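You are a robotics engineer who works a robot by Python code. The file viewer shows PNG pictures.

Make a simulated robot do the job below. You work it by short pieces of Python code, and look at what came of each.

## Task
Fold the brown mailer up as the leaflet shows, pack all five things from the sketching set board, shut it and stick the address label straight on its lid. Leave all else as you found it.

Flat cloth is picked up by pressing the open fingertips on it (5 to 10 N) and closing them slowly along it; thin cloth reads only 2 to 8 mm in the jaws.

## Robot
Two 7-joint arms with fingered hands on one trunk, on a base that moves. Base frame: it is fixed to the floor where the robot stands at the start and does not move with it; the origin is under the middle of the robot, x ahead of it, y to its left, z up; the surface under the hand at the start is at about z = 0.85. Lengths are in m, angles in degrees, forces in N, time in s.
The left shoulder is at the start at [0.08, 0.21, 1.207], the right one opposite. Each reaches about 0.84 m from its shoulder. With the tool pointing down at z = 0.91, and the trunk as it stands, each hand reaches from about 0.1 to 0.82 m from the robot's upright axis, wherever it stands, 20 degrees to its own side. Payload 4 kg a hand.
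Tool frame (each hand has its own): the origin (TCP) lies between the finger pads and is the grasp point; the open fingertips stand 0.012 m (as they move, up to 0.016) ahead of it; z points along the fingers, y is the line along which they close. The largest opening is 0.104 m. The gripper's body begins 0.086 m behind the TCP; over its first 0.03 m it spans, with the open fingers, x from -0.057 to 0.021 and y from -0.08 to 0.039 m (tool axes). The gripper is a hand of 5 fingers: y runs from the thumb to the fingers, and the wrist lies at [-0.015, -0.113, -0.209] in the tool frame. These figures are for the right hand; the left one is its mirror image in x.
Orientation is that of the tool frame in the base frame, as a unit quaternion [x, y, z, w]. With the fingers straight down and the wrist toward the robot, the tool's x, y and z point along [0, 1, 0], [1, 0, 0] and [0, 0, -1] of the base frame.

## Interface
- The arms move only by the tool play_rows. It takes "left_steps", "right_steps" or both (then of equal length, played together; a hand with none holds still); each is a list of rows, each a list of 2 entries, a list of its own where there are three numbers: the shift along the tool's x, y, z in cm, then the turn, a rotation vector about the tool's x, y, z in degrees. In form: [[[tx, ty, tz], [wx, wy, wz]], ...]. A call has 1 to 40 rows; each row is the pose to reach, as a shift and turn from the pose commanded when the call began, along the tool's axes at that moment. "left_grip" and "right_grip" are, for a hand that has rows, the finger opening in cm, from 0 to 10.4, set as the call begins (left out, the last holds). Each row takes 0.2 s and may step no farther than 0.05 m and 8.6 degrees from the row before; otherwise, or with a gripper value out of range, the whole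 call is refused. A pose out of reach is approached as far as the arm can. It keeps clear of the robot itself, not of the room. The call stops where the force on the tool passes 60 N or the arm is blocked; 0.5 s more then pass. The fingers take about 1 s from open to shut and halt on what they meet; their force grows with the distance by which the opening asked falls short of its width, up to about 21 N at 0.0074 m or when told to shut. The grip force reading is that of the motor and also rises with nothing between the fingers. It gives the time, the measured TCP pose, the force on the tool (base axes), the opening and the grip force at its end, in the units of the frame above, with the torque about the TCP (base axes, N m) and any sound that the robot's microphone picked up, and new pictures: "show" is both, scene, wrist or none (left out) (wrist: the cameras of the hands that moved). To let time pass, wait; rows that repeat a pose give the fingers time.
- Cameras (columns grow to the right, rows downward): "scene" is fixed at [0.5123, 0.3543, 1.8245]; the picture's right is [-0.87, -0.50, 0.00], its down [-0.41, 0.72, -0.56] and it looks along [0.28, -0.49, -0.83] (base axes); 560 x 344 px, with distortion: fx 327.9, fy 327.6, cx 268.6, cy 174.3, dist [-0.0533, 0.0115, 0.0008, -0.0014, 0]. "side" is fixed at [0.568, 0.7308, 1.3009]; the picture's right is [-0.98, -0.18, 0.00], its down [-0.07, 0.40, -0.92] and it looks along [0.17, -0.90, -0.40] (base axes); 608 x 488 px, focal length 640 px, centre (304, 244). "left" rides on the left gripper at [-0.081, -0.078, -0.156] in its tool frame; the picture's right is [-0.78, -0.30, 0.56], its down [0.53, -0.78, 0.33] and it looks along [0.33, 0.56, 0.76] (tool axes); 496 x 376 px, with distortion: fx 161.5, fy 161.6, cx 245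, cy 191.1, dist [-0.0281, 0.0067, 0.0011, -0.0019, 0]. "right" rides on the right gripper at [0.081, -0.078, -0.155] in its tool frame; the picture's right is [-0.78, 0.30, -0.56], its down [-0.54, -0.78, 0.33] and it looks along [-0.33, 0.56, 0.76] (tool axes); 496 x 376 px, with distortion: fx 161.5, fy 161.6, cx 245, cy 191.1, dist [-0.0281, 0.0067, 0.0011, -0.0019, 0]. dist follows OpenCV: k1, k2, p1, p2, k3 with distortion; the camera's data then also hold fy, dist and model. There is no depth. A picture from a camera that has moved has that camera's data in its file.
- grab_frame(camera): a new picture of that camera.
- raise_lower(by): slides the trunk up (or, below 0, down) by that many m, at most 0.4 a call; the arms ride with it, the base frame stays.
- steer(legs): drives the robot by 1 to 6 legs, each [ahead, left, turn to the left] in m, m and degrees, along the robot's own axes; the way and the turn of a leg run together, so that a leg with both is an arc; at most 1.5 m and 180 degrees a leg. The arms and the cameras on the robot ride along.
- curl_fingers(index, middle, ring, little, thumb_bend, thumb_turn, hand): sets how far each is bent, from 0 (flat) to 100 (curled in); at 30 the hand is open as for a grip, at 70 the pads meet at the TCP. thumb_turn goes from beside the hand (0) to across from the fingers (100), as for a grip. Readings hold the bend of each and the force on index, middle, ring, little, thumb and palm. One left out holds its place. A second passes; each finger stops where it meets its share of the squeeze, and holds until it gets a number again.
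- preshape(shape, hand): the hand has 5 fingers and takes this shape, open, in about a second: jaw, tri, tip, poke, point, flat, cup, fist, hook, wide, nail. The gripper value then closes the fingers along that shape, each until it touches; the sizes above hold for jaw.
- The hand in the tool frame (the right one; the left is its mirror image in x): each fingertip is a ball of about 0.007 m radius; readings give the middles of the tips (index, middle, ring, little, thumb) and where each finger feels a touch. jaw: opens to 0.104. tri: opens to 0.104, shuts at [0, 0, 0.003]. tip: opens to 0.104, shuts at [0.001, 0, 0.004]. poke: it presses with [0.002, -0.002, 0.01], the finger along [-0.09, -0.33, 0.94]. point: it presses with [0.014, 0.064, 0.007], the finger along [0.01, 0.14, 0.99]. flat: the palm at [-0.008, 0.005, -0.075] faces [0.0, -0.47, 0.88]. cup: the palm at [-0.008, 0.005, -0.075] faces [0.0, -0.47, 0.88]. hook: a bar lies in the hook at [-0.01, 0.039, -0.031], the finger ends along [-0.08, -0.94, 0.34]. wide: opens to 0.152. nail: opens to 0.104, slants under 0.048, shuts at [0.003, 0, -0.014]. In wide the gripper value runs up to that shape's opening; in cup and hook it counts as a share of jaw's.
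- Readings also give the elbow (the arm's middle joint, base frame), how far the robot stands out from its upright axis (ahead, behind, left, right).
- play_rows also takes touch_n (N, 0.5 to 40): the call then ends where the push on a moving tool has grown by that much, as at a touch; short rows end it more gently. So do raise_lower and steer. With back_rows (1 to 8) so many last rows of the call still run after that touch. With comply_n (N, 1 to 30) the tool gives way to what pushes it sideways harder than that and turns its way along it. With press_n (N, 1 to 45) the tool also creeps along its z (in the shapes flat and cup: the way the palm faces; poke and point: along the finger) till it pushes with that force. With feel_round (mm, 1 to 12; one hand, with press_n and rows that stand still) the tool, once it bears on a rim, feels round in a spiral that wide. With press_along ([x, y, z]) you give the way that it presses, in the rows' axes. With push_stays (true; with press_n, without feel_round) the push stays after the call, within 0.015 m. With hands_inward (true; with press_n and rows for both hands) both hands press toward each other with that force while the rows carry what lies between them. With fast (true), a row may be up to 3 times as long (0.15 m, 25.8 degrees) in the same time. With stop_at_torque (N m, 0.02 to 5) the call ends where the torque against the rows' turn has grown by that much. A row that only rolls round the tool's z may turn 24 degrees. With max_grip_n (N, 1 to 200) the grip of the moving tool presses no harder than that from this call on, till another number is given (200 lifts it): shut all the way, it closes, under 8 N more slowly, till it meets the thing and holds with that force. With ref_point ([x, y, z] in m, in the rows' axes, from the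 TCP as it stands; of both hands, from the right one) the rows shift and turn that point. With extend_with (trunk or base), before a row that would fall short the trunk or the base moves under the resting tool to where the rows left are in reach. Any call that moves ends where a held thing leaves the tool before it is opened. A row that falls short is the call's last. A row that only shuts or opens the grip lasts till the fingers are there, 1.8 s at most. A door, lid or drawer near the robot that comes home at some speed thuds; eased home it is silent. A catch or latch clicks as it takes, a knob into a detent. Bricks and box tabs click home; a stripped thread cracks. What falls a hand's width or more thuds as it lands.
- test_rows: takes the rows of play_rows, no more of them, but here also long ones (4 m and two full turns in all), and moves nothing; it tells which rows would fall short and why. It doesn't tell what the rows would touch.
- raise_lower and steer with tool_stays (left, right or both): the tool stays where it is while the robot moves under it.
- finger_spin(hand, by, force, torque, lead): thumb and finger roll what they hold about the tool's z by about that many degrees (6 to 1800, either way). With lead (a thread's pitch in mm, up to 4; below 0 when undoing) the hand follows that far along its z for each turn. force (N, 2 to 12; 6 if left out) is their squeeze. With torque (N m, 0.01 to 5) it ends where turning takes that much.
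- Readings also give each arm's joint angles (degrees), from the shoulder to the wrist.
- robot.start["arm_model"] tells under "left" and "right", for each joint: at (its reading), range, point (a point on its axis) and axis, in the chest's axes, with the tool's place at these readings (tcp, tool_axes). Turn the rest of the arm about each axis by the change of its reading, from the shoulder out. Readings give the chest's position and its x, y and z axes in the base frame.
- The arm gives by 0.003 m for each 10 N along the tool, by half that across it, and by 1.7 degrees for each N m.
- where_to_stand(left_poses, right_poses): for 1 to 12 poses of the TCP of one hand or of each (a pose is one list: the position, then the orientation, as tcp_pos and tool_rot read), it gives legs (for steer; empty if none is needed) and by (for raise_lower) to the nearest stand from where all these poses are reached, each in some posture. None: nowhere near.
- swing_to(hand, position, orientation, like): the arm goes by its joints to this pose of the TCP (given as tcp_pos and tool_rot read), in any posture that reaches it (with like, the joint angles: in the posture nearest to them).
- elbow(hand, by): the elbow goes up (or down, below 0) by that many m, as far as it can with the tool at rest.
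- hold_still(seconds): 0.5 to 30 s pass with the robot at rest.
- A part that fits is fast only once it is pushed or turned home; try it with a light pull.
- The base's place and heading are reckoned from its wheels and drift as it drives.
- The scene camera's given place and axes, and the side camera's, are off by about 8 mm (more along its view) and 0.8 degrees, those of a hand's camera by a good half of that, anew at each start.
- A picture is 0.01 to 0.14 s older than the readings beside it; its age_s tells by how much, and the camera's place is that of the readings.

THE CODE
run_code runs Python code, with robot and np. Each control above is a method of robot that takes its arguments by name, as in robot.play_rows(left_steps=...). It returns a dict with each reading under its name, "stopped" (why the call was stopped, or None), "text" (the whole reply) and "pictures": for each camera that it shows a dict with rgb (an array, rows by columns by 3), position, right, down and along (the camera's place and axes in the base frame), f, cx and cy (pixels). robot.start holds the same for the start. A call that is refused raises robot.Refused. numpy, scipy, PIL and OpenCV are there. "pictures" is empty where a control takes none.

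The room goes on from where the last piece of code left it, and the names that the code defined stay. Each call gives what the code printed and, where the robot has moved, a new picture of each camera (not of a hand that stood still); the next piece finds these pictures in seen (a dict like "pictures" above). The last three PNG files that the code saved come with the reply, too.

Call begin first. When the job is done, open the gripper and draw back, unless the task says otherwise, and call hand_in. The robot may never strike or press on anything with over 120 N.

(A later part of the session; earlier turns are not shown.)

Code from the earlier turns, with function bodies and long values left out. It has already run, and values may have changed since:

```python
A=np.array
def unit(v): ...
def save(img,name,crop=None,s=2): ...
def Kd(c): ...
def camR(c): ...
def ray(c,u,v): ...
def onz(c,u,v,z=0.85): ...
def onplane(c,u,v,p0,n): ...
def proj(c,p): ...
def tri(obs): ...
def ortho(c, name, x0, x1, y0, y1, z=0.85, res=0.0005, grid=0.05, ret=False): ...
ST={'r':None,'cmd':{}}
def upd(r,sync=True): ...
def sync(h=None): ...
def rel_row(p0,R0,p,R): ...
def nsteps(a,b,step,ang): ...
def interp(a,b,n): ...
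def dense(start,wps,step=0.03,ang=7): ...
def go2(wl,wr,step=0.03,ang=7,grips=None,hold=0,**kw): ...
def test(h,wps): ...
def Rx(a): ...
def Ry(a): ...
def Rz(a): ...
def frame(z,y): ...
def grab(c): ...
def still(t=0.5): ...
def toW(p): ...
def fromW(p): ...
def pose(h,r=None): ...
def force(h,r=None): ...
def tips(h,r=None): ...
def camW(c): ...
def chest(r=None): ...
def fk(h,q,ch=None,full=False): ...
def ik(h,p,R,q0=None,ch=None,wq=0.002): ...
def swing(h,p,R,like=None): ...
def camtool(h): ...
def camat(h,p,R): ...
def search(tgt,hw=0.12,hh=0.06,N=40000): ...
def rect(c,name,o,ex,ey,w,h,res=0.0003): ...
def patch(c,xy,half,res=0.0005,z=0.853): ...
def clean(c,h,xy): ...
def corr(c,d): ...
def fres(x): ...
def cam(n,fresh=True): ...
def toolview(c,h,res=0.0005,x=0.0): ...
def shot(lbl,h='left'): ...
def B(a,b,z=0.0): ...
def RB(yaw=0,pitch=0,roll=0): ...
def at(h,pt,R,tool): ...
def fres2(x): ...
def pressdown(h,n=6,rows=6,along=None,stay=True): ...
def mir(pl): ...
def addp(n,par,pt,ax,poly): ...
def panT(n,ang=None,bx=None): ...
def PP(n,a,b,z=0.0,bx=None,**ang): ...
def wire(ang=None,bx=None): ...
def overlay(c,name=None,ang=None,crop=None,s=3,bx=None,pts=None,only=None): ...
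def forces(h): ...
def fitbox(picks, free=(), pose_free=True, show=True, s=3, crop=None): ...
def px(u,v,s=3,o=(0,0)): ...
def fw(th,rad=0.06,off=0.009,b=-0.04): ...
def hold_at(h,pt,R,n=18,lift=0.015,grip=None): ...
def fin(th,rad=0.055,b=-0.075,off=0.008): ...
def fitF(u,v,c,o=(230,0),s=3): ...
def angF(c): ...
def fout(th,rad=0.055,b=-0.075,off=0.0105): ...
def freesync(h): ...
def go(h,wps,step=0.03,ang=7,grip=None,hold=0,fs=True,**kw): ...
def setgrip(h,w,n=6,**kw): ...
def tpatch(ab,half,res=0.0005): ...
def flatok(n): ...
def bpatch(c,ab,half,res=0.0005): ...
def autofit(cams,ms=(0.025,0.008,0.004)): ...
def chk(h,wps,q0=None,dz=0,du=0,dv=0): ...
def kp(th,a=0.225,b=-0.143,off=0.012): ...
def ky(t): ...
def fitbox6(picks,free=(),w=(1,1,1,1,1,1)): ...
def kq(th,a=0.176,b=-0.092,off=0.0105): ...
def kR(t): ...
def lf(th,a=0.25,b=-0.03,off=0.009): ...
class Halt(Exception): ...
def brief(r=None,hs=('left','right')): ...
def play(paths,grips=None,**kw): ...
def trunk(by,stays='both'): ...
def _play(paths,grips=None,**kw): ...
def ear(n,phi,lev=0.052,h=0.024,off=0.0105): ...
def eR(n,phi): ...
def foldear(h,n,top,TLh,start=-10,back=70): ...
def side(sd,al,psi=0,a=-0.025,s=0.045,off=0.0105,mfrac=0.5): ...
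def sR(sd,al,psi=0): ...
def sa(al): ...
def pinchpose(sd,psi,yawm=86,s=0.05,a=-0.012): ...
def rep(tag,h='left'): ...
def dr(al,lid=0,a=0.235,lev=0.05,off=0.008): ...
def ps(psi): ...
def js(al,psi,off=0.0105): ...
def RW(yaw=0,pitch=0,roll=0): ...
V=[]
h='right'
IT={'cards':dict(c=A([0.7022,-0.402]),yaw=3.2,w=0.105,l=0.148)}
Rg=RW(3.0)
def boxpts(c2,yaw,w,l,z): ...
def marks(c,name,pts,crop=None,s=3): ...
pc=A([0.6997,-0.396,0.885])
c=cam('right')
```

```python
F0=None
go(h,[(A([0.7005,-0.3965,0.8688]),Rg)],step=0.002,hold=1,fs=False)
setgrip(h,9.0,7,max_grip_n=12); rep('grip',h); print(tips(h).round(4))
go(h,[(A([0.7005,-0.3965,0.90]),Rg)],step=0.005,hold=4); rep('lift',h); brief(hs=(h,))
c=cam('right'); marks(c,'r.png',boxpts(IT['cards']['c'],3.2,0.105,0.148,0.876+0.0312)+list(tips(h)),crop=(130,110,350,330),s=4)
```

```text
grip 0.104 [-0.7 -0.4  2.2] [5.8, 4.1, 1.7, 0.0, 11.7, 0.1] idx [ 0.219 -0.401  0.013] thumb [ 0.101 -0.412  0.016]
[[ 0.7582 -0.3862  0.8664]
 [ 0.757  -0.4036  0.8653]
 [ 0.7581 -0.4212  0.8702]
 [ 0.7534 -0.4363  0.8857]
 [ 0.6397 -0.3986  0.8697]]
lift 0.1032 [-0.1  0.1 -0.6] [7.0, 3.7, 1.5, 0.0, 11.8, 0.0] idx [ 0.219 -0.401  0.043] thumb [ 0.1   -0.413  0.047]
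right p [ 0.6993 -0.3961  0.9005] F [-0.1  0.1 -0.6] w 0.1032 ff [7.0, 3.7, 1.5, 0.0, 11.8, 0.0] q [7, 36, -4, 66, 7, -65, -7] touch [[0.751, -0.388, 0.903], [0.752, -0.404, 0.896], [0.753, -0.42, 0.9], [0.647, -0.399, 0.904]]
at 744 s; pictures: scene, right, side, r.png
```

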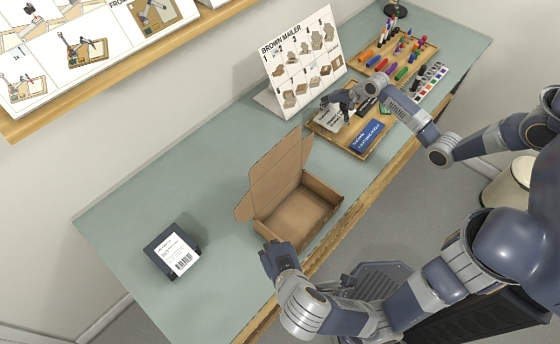

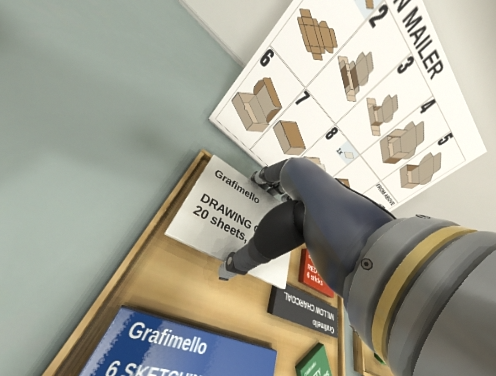

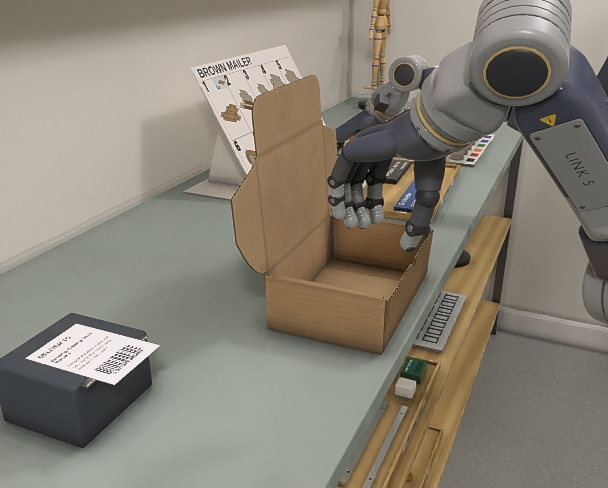

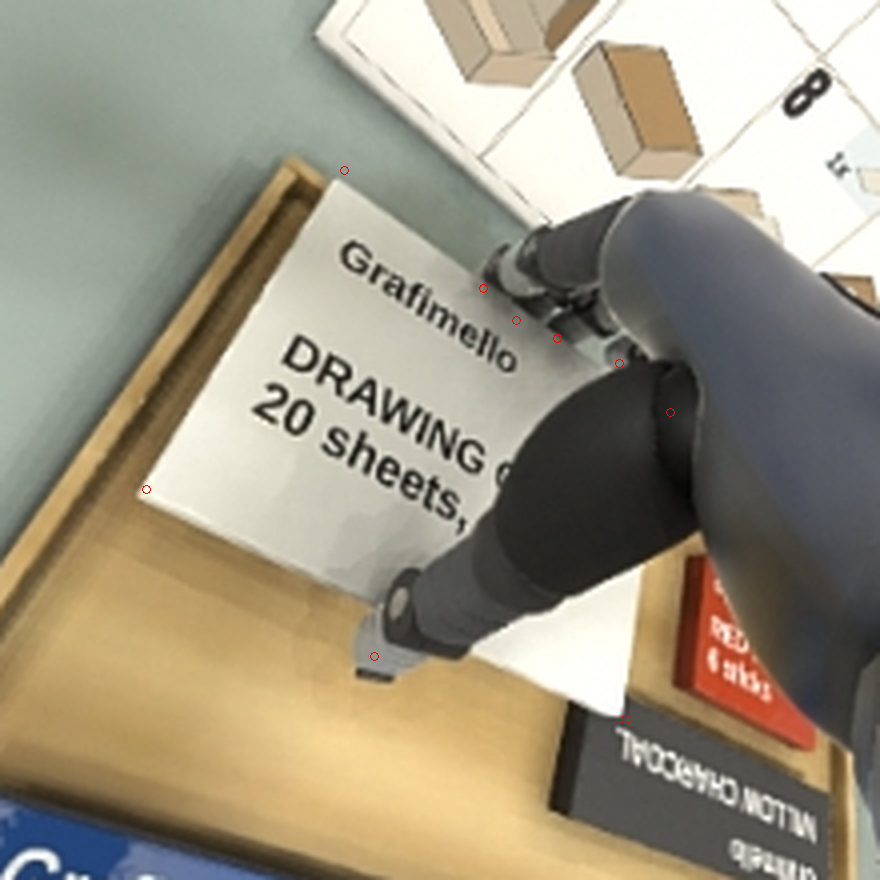

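```python
go(h,[(A([0.68,-0.39,0.96]),Rg),(A([0.54,-0.28,0.975]),RW(2)),(B(-0.008,-0.14,0.12),RB(0)),(B(-0.003,0.004,0.115),RB(0))],step=0.025,hold=3)
brief(); 
cl=cam('left'); cr=cam('right')
overlay(cl,'l.png',s=3,crop=(180,20,420,260)); overlay(cr,'r.png',s=2)
```

```text
left p [0.4301 0.2209 1.0604] F [0.2 0.  0.2] w 0.0391 ff [0.0, 0.0, 0.0, 0.1, 0.0, 0.0] q [69, 31, -16, 108, 62, -115, -47] touch []
right p [0.5327 0.0166 0.9716] F [ 0.   0.2 -1. ] w 0.103 ff [6.1, 3.7, 1.6, 0.0, 11.1, 0.1] q [-42, 46, -21, 66, -16, -90, 56] touch [[0.585, 0.022, 0.974], [0.585, 0.006, 0.967], [0.585, -0.01, 0.972], [0.48, 0.016, 0.974]]
at 749 s; pictures: scene, right, side, l.png, r.png
```

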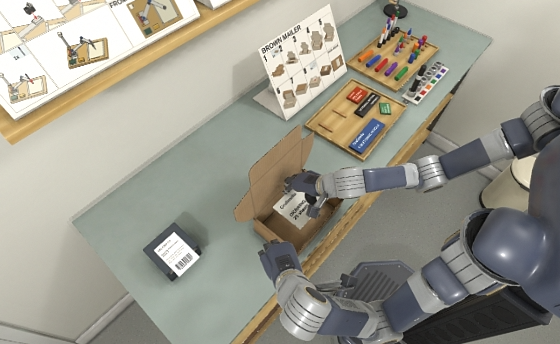

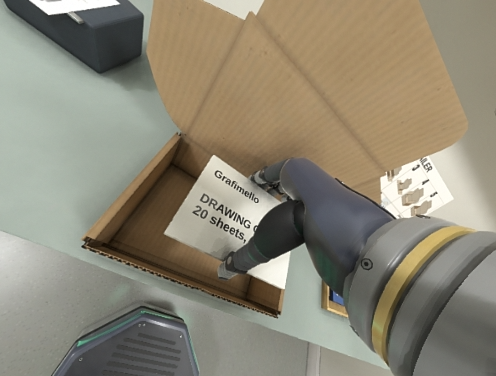

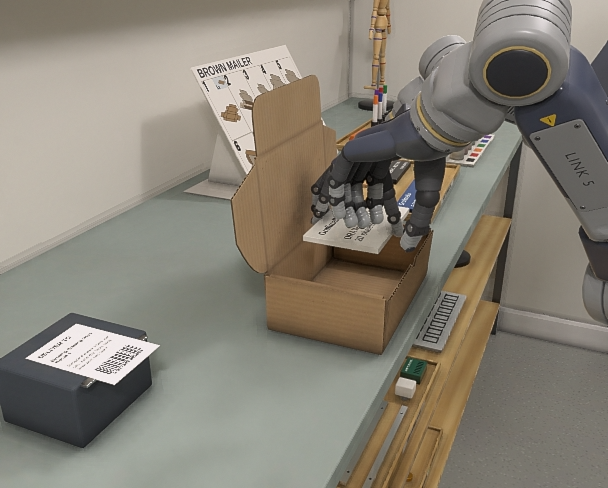

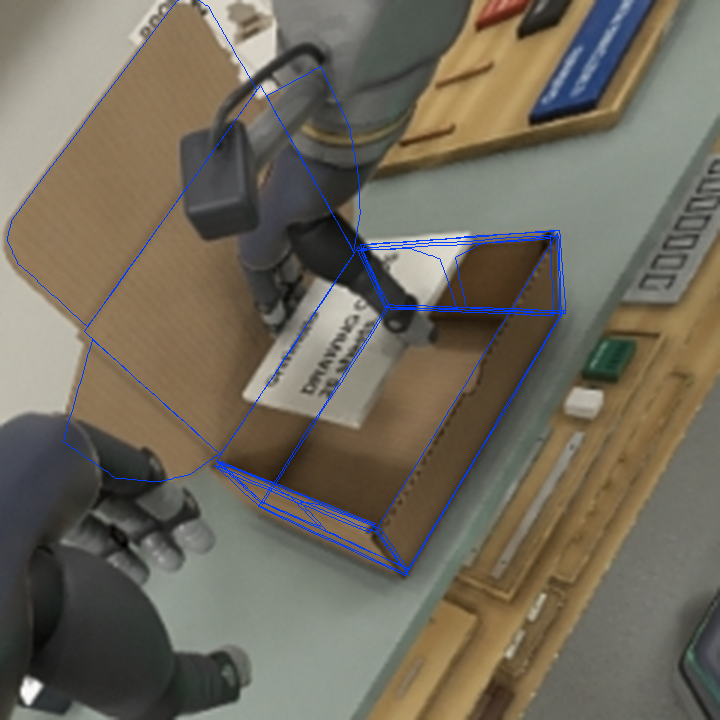

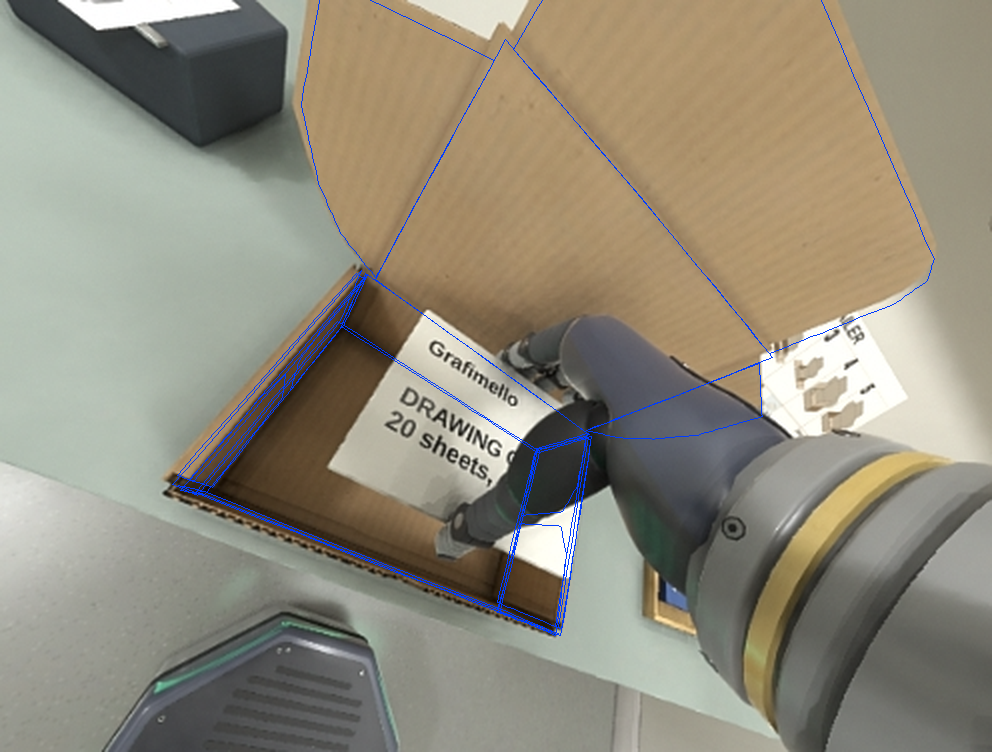

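```python
go(h,[(B(-0.003,0.004,0.03),RB(0))],step=0.008,touch_n=3); rep('down',h)
go(h,[(B(-0.003,0.004,0.005),RB(0))],step=0.002,touch_n=2.5); rep('down',h)
brief(hs=(h,))
cl=cam('left'); cr=cam('right')
overlay(cl,'l.png',s=3,crop=(180,20,420,260)); save(cr['rgb'],'r.png',(0,50,400,376),3)
```

```text
!! right off by 0.020 | stopped in row 11 (right hand): the held thing left the tool; the commanded pose is now th
down 0.0865 [-0.  -0.3 -0.3] [0.1, 0.0, 0.1, 0.0, 0.0, 0.1] idx [0.044 0.011 0.045] thumb [-0.043  0.005  0.046]
!! right off by 0.012 | stopped in row 19 (right hand): the force on the tool changed by as much as was asked; the
down 0.0902 [ 0.1 -0.1  0.4] [0.0, 0.0, 0.0, 0.0, 0.9, 0.0] idx [0.049 0.01  0.013] thumb [-0.056  0.004  0.014]
right p [0.5324 0.0167 0.8706] F [ 0.1 -0.1  0.4] w 0.0902 ff [0.0, 0.0, 0.0, 0.0, 0.9, 0.0] q [-43, 40, -22, 55, -19, -75, 64] touch [[0.479, 0.016, 0.861]]
at 757 s; pictures: scene, right, side, l.png, r.png
```

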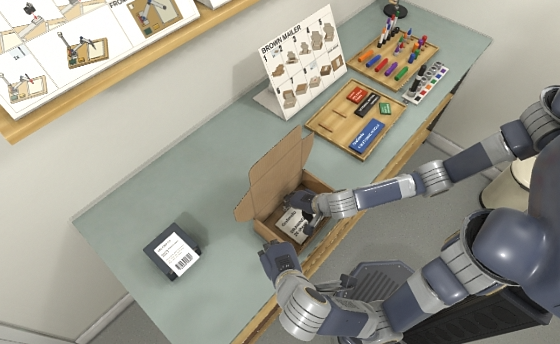

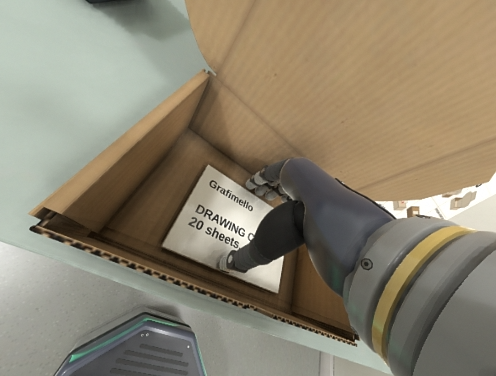

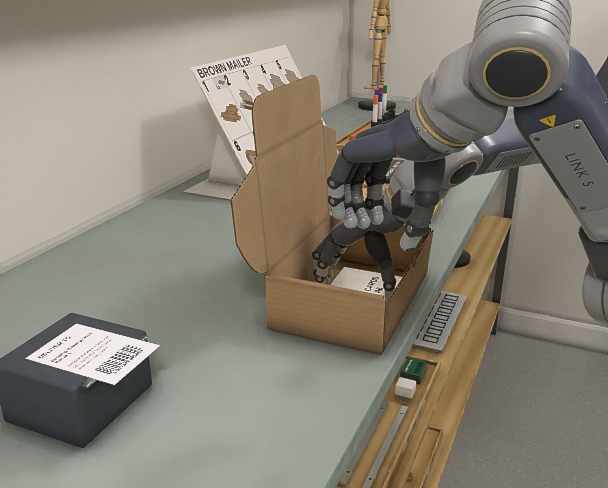

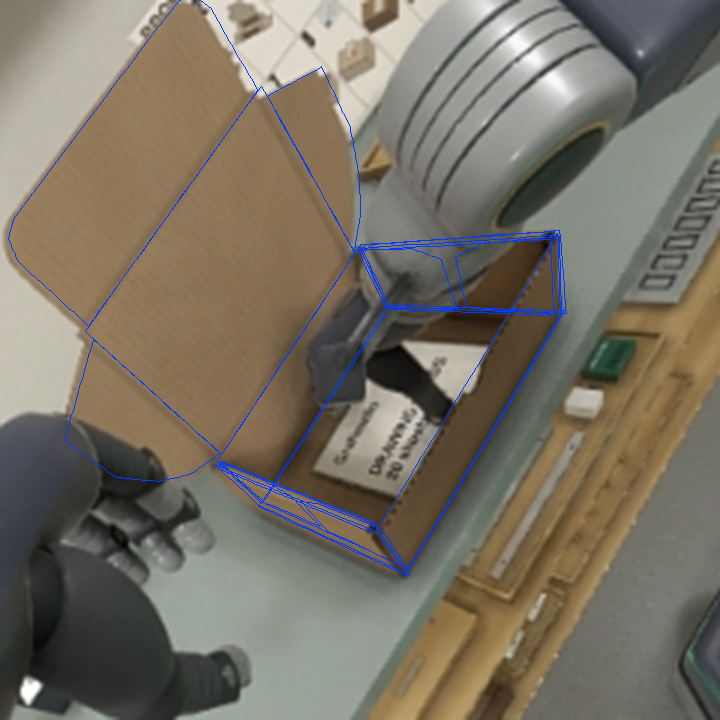

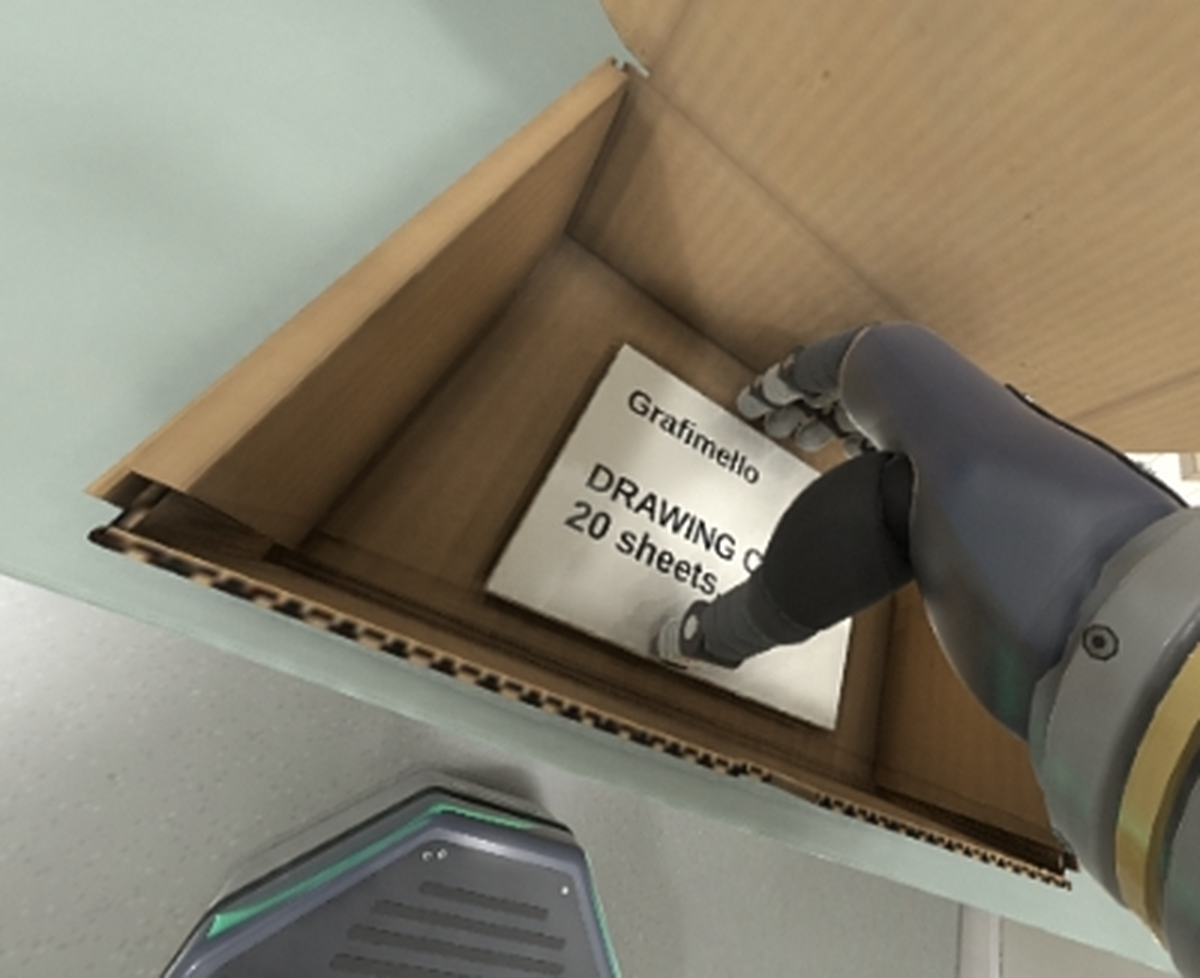

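```python
go(h,[(B(-0.01,0.004,0.03),RB(0))],step=0.005)
upd(robot.preshape(shape='jaw',hand=h)) if False else None
setgrip(h,5,5,max_grip_n=200)
go(h,[(B(-0.01,0.004,0.01),RB(0))],step=0.002,touch_n=2); rep('touch',h); brief(hs=(h,))
p,R=ST['cmd'][h]
play({h:[(p+A([0.002*i,0,0]),R) for i in range(0,9)]},press_n=2.5); rep('drag',h)
sync(h); p,R=pose(h)
go(h,[(p+A([0,0,0.02]),R)],step=0.005)
go(h,[(B(-0.01,-0.03,0.13),RB(0))],step=0.02,hold=2)
cl=cam('left'); cr=cam('right')
overlay(cl,'l.png',s=3,crop=(180,20,420,260)); overlay(cr,'r.png',s=2); ortho(cr,'o.png',0.43,0.64,-0.13,0.16,z=0.8615,res=0.0003,grid=0.02)
```

```text
!! right off by 0.009 | stopped in row 7 (right hand): the force on the tool changed by as much as was asked; the 
touch 0.0505 [ 0.5  0.1 -0.1] [0.3, 0.1, 0.1, 0.1, 0.1, 0.0] idx [0.022 0.011 0.016] thumb [-0.042  0.004  0.015]
right p [0.5262 0.0173 0.8722] F [ 0.5  0.1 -0.1] w 0.0505 ff [0.3, 0.1, 0.1, 0.1, 0.1, 0.0] q [-43, 39, -22, 57, -19, -76, 64] touch []
drag 0.0511 [-0.5 -0.   1.4] [0.2, 1.9, 0.0, 0.1, 0.3, 0.0] idx [0.037 0.01  0.016] thumb [-0.03   0.003  0.015]
at 767 s; pictures: scene, right, side, l.png, r.png, o.png
```

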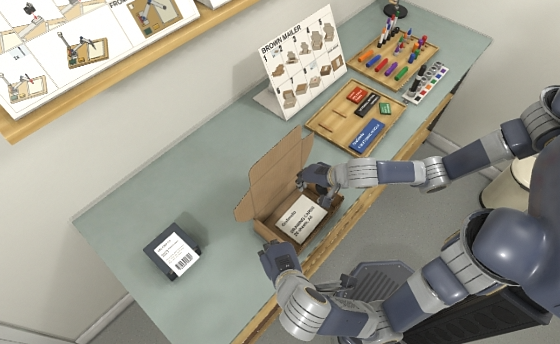

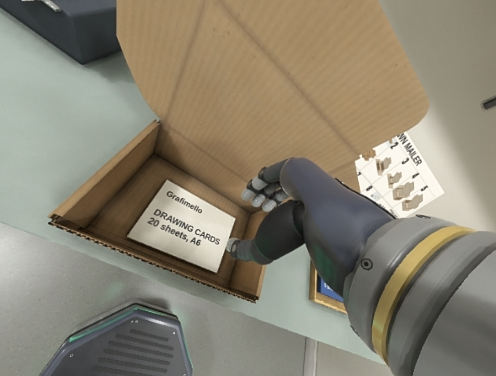

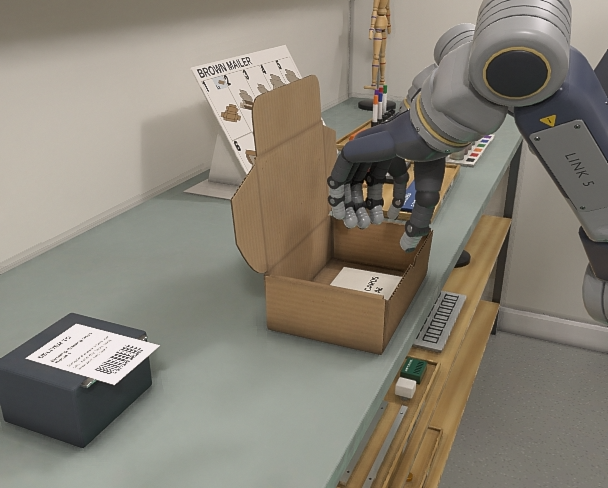

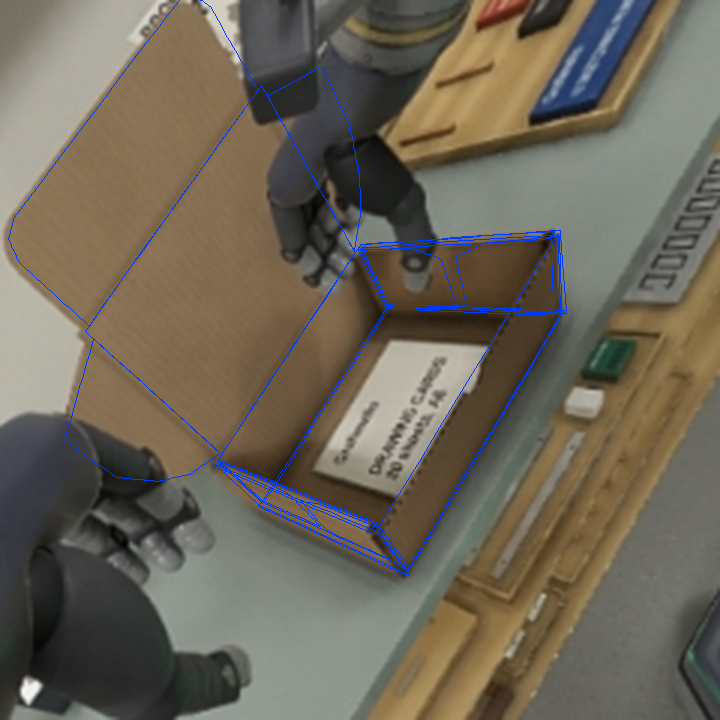

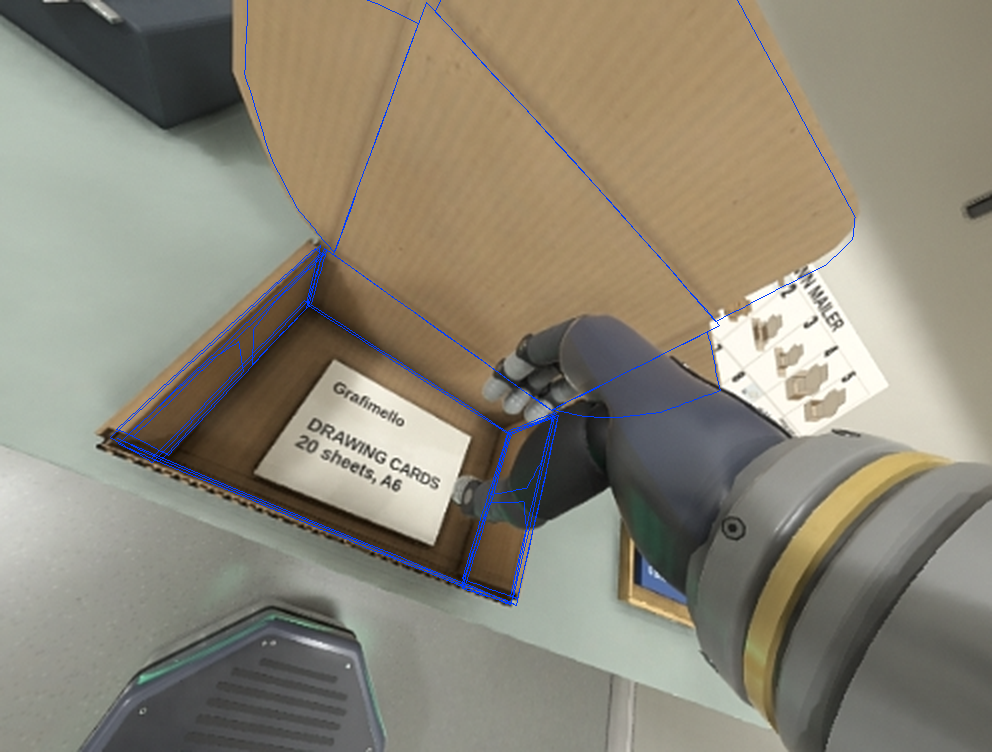

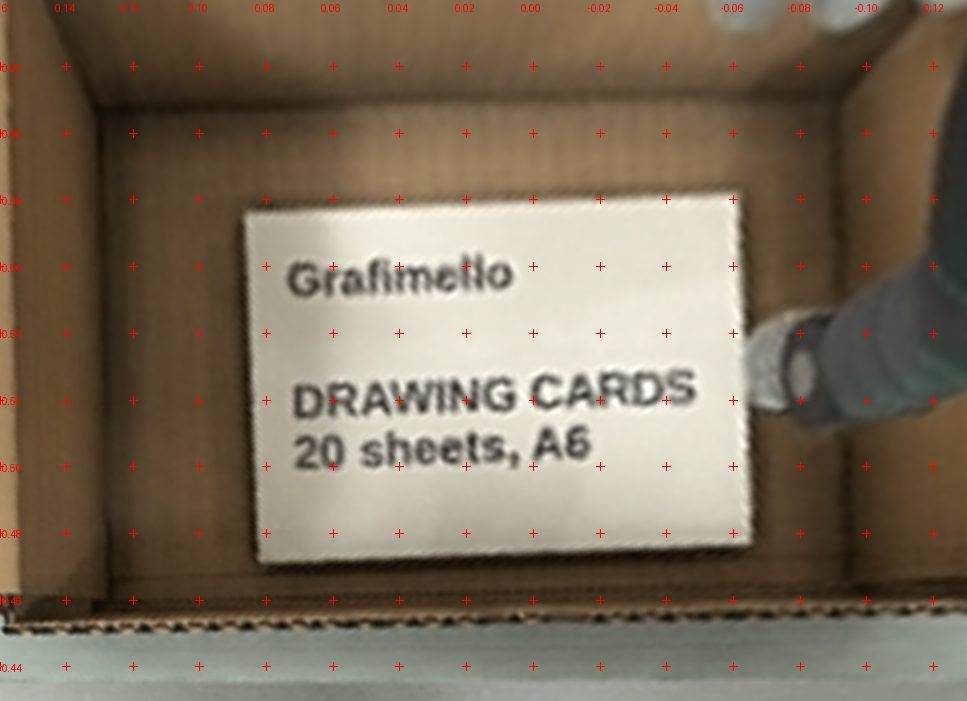

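```python
IT['pencils']=dict(c=A([0.562,-0.4315]),yaw=3.0,w=0.055,l=0.184)
def pre(name,op,du=0.0,dx=0.005,z=0.90,yawo=0):
    it=IT[name]; R=RW(it['yaw']+yawo)
    p=A([*it['c'],z])+R@A([dx,du,0])
    return p,R
p,R=pre('pencils',6.3,du=0.002)
go(h,[(B(-0.02,-0.15,0.13),RB(0)),(A([*p[:2],0.95]),R)],step=0.03)
upd(robot.preshape(shape='jaw',hand=h)); setgrip(h,6.3,4)
go(h,[(p,R)],step=0.015,hold=3)
c=cam('right'); it=IT['pencils']
marks(c,'r.png',boxpts(it['c'],it['yaw'],it['w'],it['l'],0.87)+list(tips(h))+[A([*t[:2],0.866]) for t in tips(h)],crop=(100,90,400,330),s=3); print(tips(h).round(4))
```

```text
[[ 0.6005 -0.4189  0.8933]
 [ 0.6036 -0.4356  0.8928]
 [ 0.6042 -0.4512  0.897 ]
 [ 0.6067 -0.4675  0.9085]
 [ 0.5238 -0.4285  0.8941]]
at 775 s; pictures: scene, right, side, r.png
```

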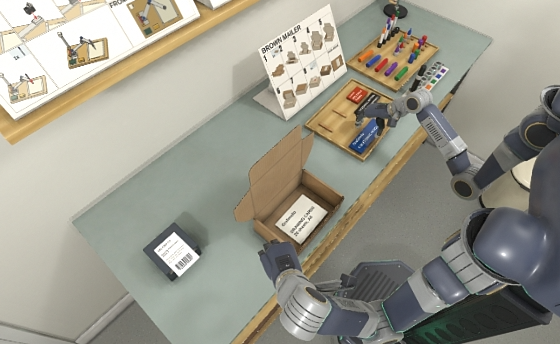

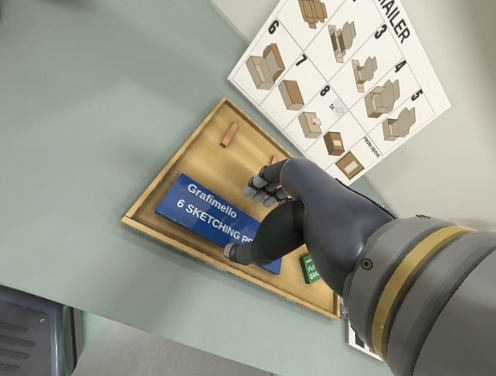

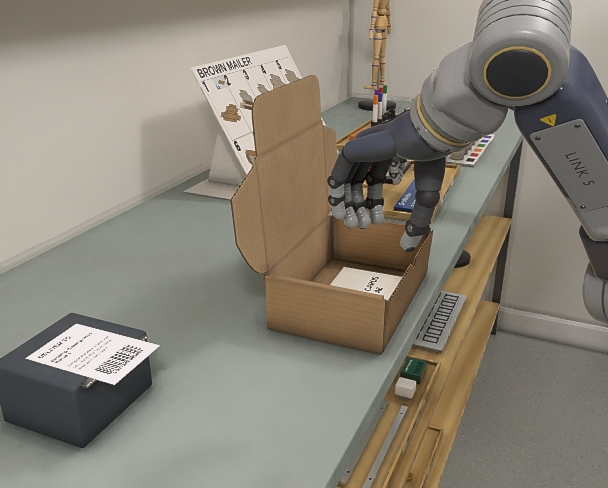

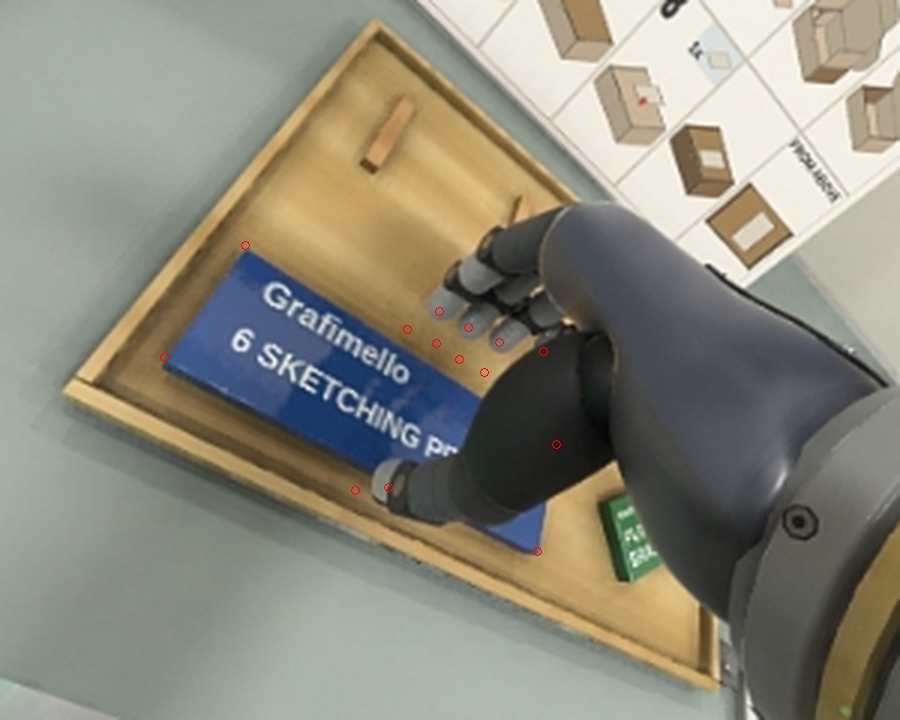

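```python
def grasp(p,R,w,n=14,zup=0.90):
    go(h,[(A([*p[:2],0.882]),R)],step=0.006)
    go(h,[(A([*p[:2],0.864]),R)],step=0.002,touch_n=2.5)
    still(0.5); brief(hs=(h,)); z=pose(h)[0][2]
    if z>0.873: print('stopped high'); raise Halt()
    go(h,[(A([*p[:2],z+0.0012]),R)],step=0.002,hold=1,fs=False)
    setgrip(h,max(0,w*100-2),7,max_grip_n=n); rep('grip',h); print(tips(h)[:,2].round(4))
    zg=pose(h)[0][2]
    go(h,[(A([*p[:2],zup]),R)],step=0.005,hold=4); brief(hs=(h,))
    return zg
p=p+A([0.0008,0,0])
zg=grasp(p,R,0.055)
c=cam('right'); marks(c,'r.png',boxpts(it['c'],it['yaw'],it['w'],it['l'],0.87+0.9-zg)+list(tips(h)),crop=(100,90,400,330),s=3)
```

```text
!! right off by 0.007 | stopped in row 9 (right hand): the force on the tool changed by as much as was asked; the 
right p [ 0.5656 -0.4269  0.8705] F [ 0.3 -0.3  1.4] w 0.064 ff [0.1, 1.4, 0.0, 0.0, 0.3, 0.0] q [10, 10, 3, 94, 10, -68, -17] touch [[0.604, -0.434, 0.858], [0.53, -0.428, 0.864]]
grip 0.0491 [-0.1 -0.1  0.2] [7.9, 4.6, 1.4, 0.0, 14.0, 0.1] idx [ 0.058 -0.431  0.013] thumb [-0.009 -0.44   0.013]
[0.8661 0.8662 0.8698 0.8827 0.867 ]
right p [ 0.5659 -0.4252  0.8988] F [-0.  -0.1 -0.4] w 0.0486 ff [7.5, 4.8, 1.5, 0.0, 13.9, 0.0] q [10, 12, 3, 98, 9, -74, -16] touch [[0.593, -0.417, 0.895], [0.593, -0.434, 0.894], [0.594, -0.451, 0.896], [0.538, -0.428, 0.896]]
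at 783 s; pictures: scene, right, side, r.png
```

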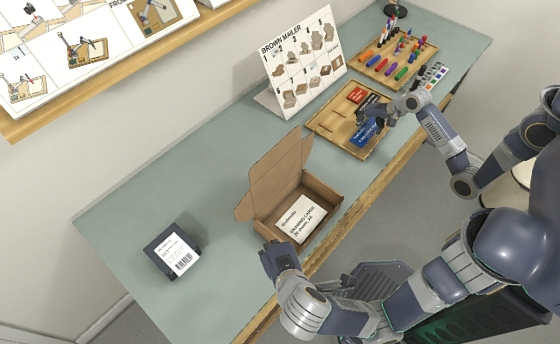

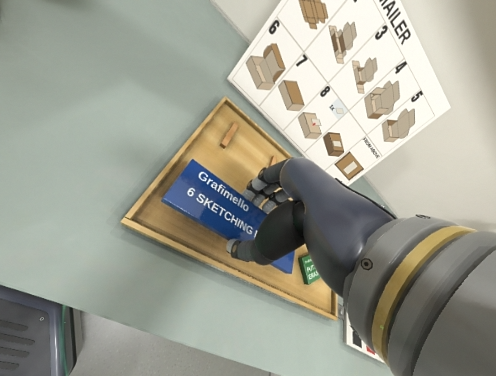

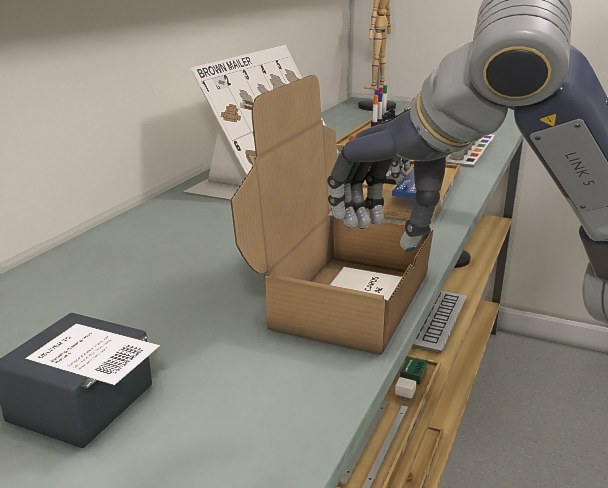

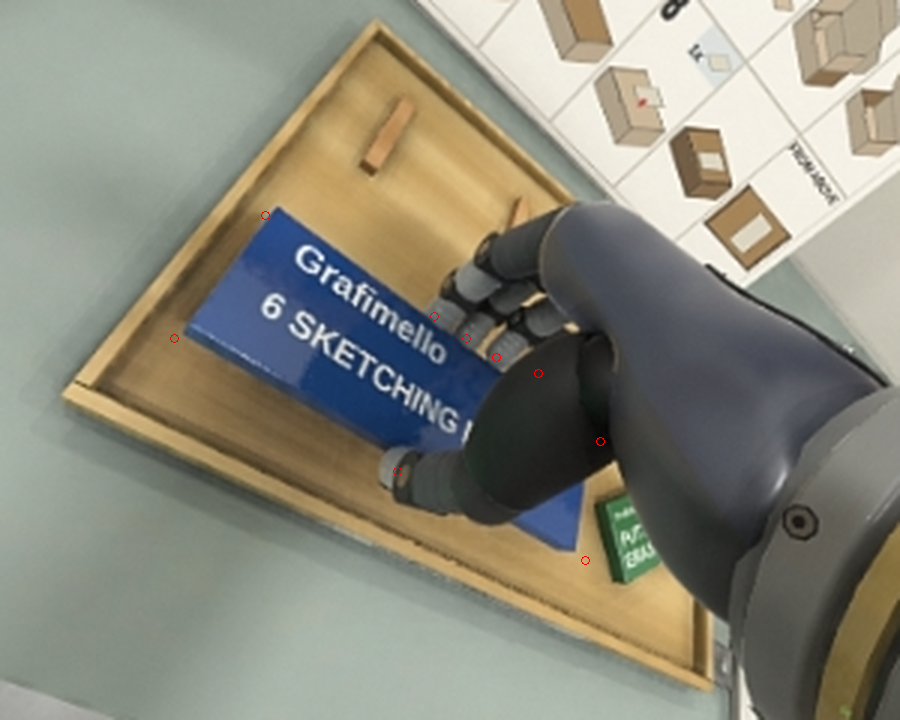

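```python
def carry(a,b,zb,yaw=0):
    p,R=pose(h)
    go(h,[(A([p[0]-0.01,p[1]+0.01,0.95]),R),(A([0.545,-0.26,0.97]),RB(yaw)),(B(0.005,-0.13,0.115),RB(yaw)),(B(a,b,0.11),RB(yaw)),(B(a,b,zb+0.008),RB(yaw))],step=0.018,hold=2)
    rep('above',h)
def put(a,b,zb,op,yaw=0):
    go(h,[(B(a,b,zb-0.004),RB(yaw))],step=0.002,touch_n=2); rep('down',h); brief(hs=(h,))
    setgrip(h,op,5,max_grip_n=200); rep('open',h)
    p,R=pose(h)
    go(h,[(p+A([0,0,0.025]),R)],step=0.006)
    go(h,[(B(min(a,0.0),b-0.02,0.13),RB(yaw))],step=0.02,hold=2)
def lookin():
    cl=cam('left'); cr=cam('right')
    overlay(cl,'l.png',s=3,crop=(180,20,420,260)); ortho(cr,'o.png',0.43,0.64,-0.13,0.16,z=0.874,res=0.0003,grid=0.02)
carry(0.022,0.005,0.0205)
put(0.022,0.005,0.0205,5.9)
lookin()
```

```text
above 0.0485 [-0.8 -0.2 -0.5] [7.3, 5.0, 1.4, 0.0, 13.4, 0.0] idx [0.053 0.013 0.024] thumb [-0.012  0.007  0.026]
!! right off by 0.003 | stopped in row 6 (right hand): the force on the tool changed by as much as was asked; the 
down 0.0485 [-0.4  0.1 -1.1] [7.8, 5.3, 1.0, 0.1, 13.7, 0.0] idx [0.053 0.012 0.015] thumb [-0.013  0.006  0.017]
right p [0.5573 0.0187 0.8725] F [-0.4  0.1 -1.1] w 0.0485 ff [7.8, 5.3, 1.0, 0.1, 13.7, 0.0] q [-43, 43, -19, 50, -19, -72, 62] touch [[0.583, 0.025, 0.867], [0.584, 0.007, 0.869], [0.583, -0.008, 0.872], [0.528, 0.018, 0.869]]
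open 0.0603 [-0.7 -0.2  0.2] [0.1, 0.9, 0.1, 0.1, 0.1, 0.0] idx [0.057 0.012 0.015] thumb [-0.018  0.006  0.016]
at 797 s; pictures: scene, right, side, l.png, o.png
```

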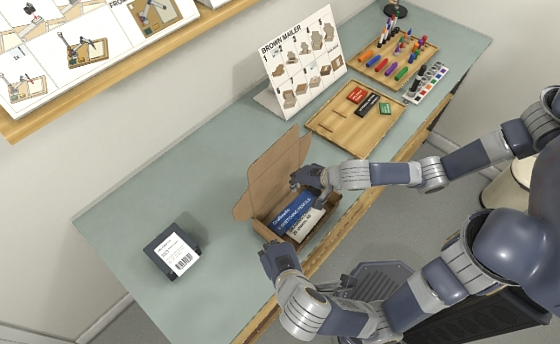

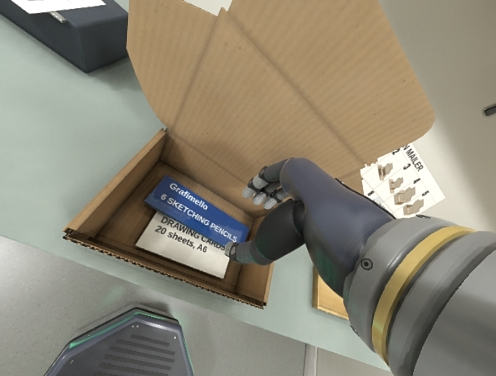

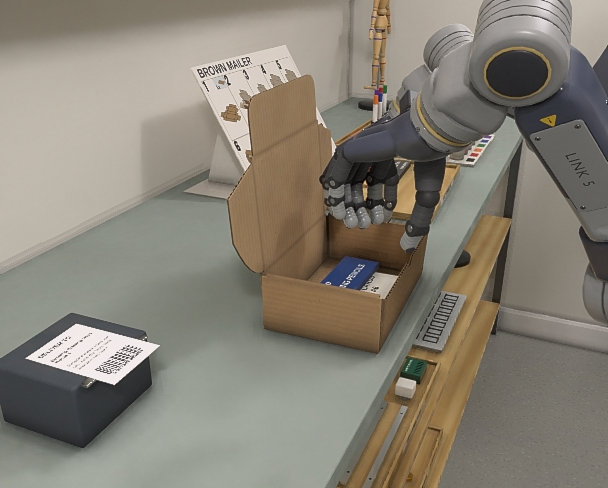

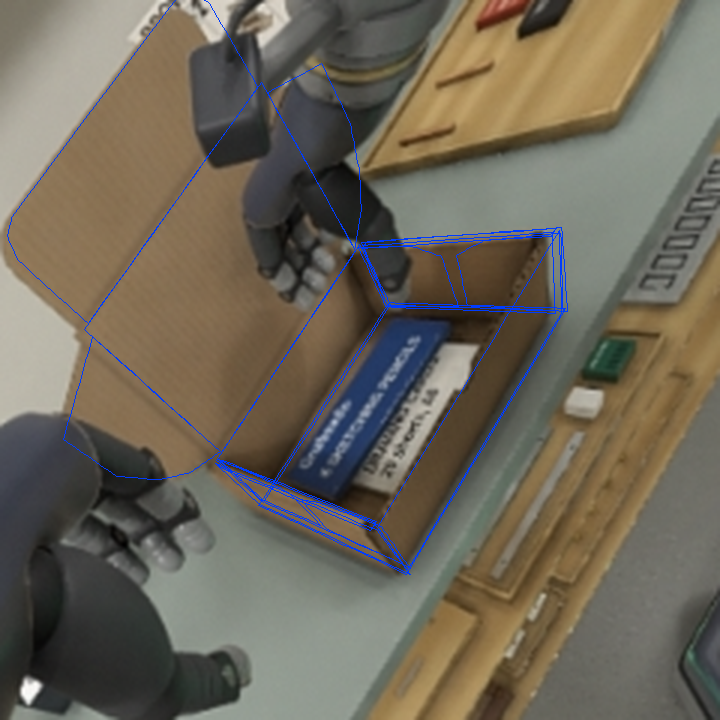

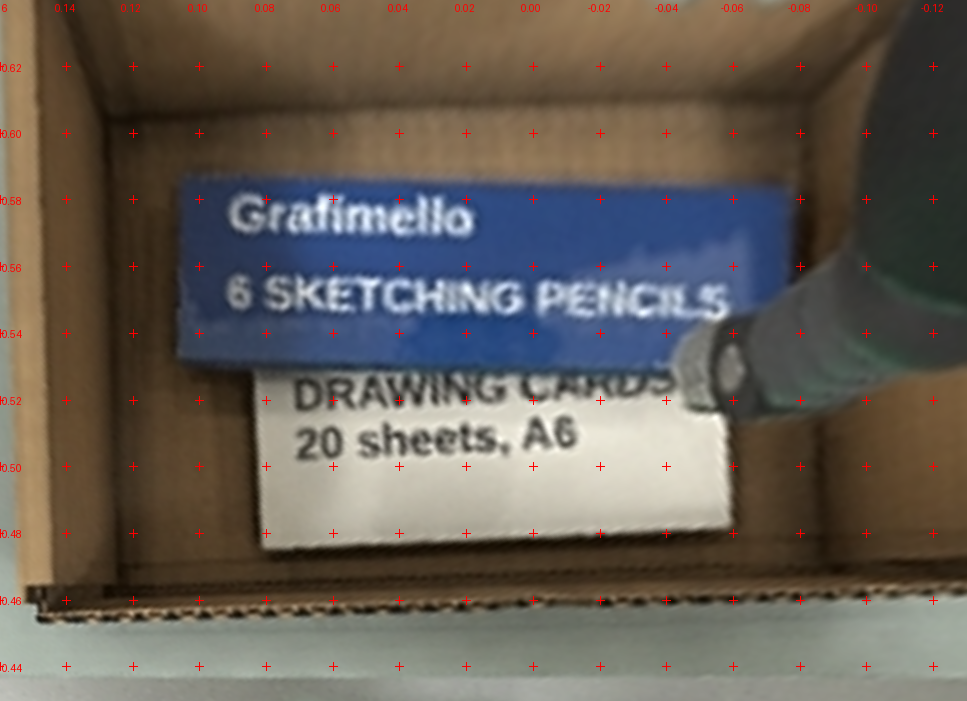

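```python
cr=cam('right')
ortho(cr,'o.png',0.43,0.64,-0.13,0.16,z=0.9315,res=0.0003,grid=0.02)
go(h,[(B(-0.02,-0.15,0.13),RB(0)),(A([0.58,-0.45,0.98]),RW(0)),(A([0.66,-0.62,0.97]),RW(-35,0))],step=0.03,hold=3)
c4=cam('right'); print(c4['position'])
ortho(c4,'o4.png',0.52,0.78,-0.68,-0.46,z=0.876,res=0.0003,grid=0.02)
ortho(V[2],'o2.png',0.52,0.78,-0.68,-0.46,z=0.876,res=0.0003,grid=0.02)
```

```text
[ 0.6413 -0.5071  1.1303]
at 803 s; pictures: scene, right, side, o.png, o4.png, o2.png
```

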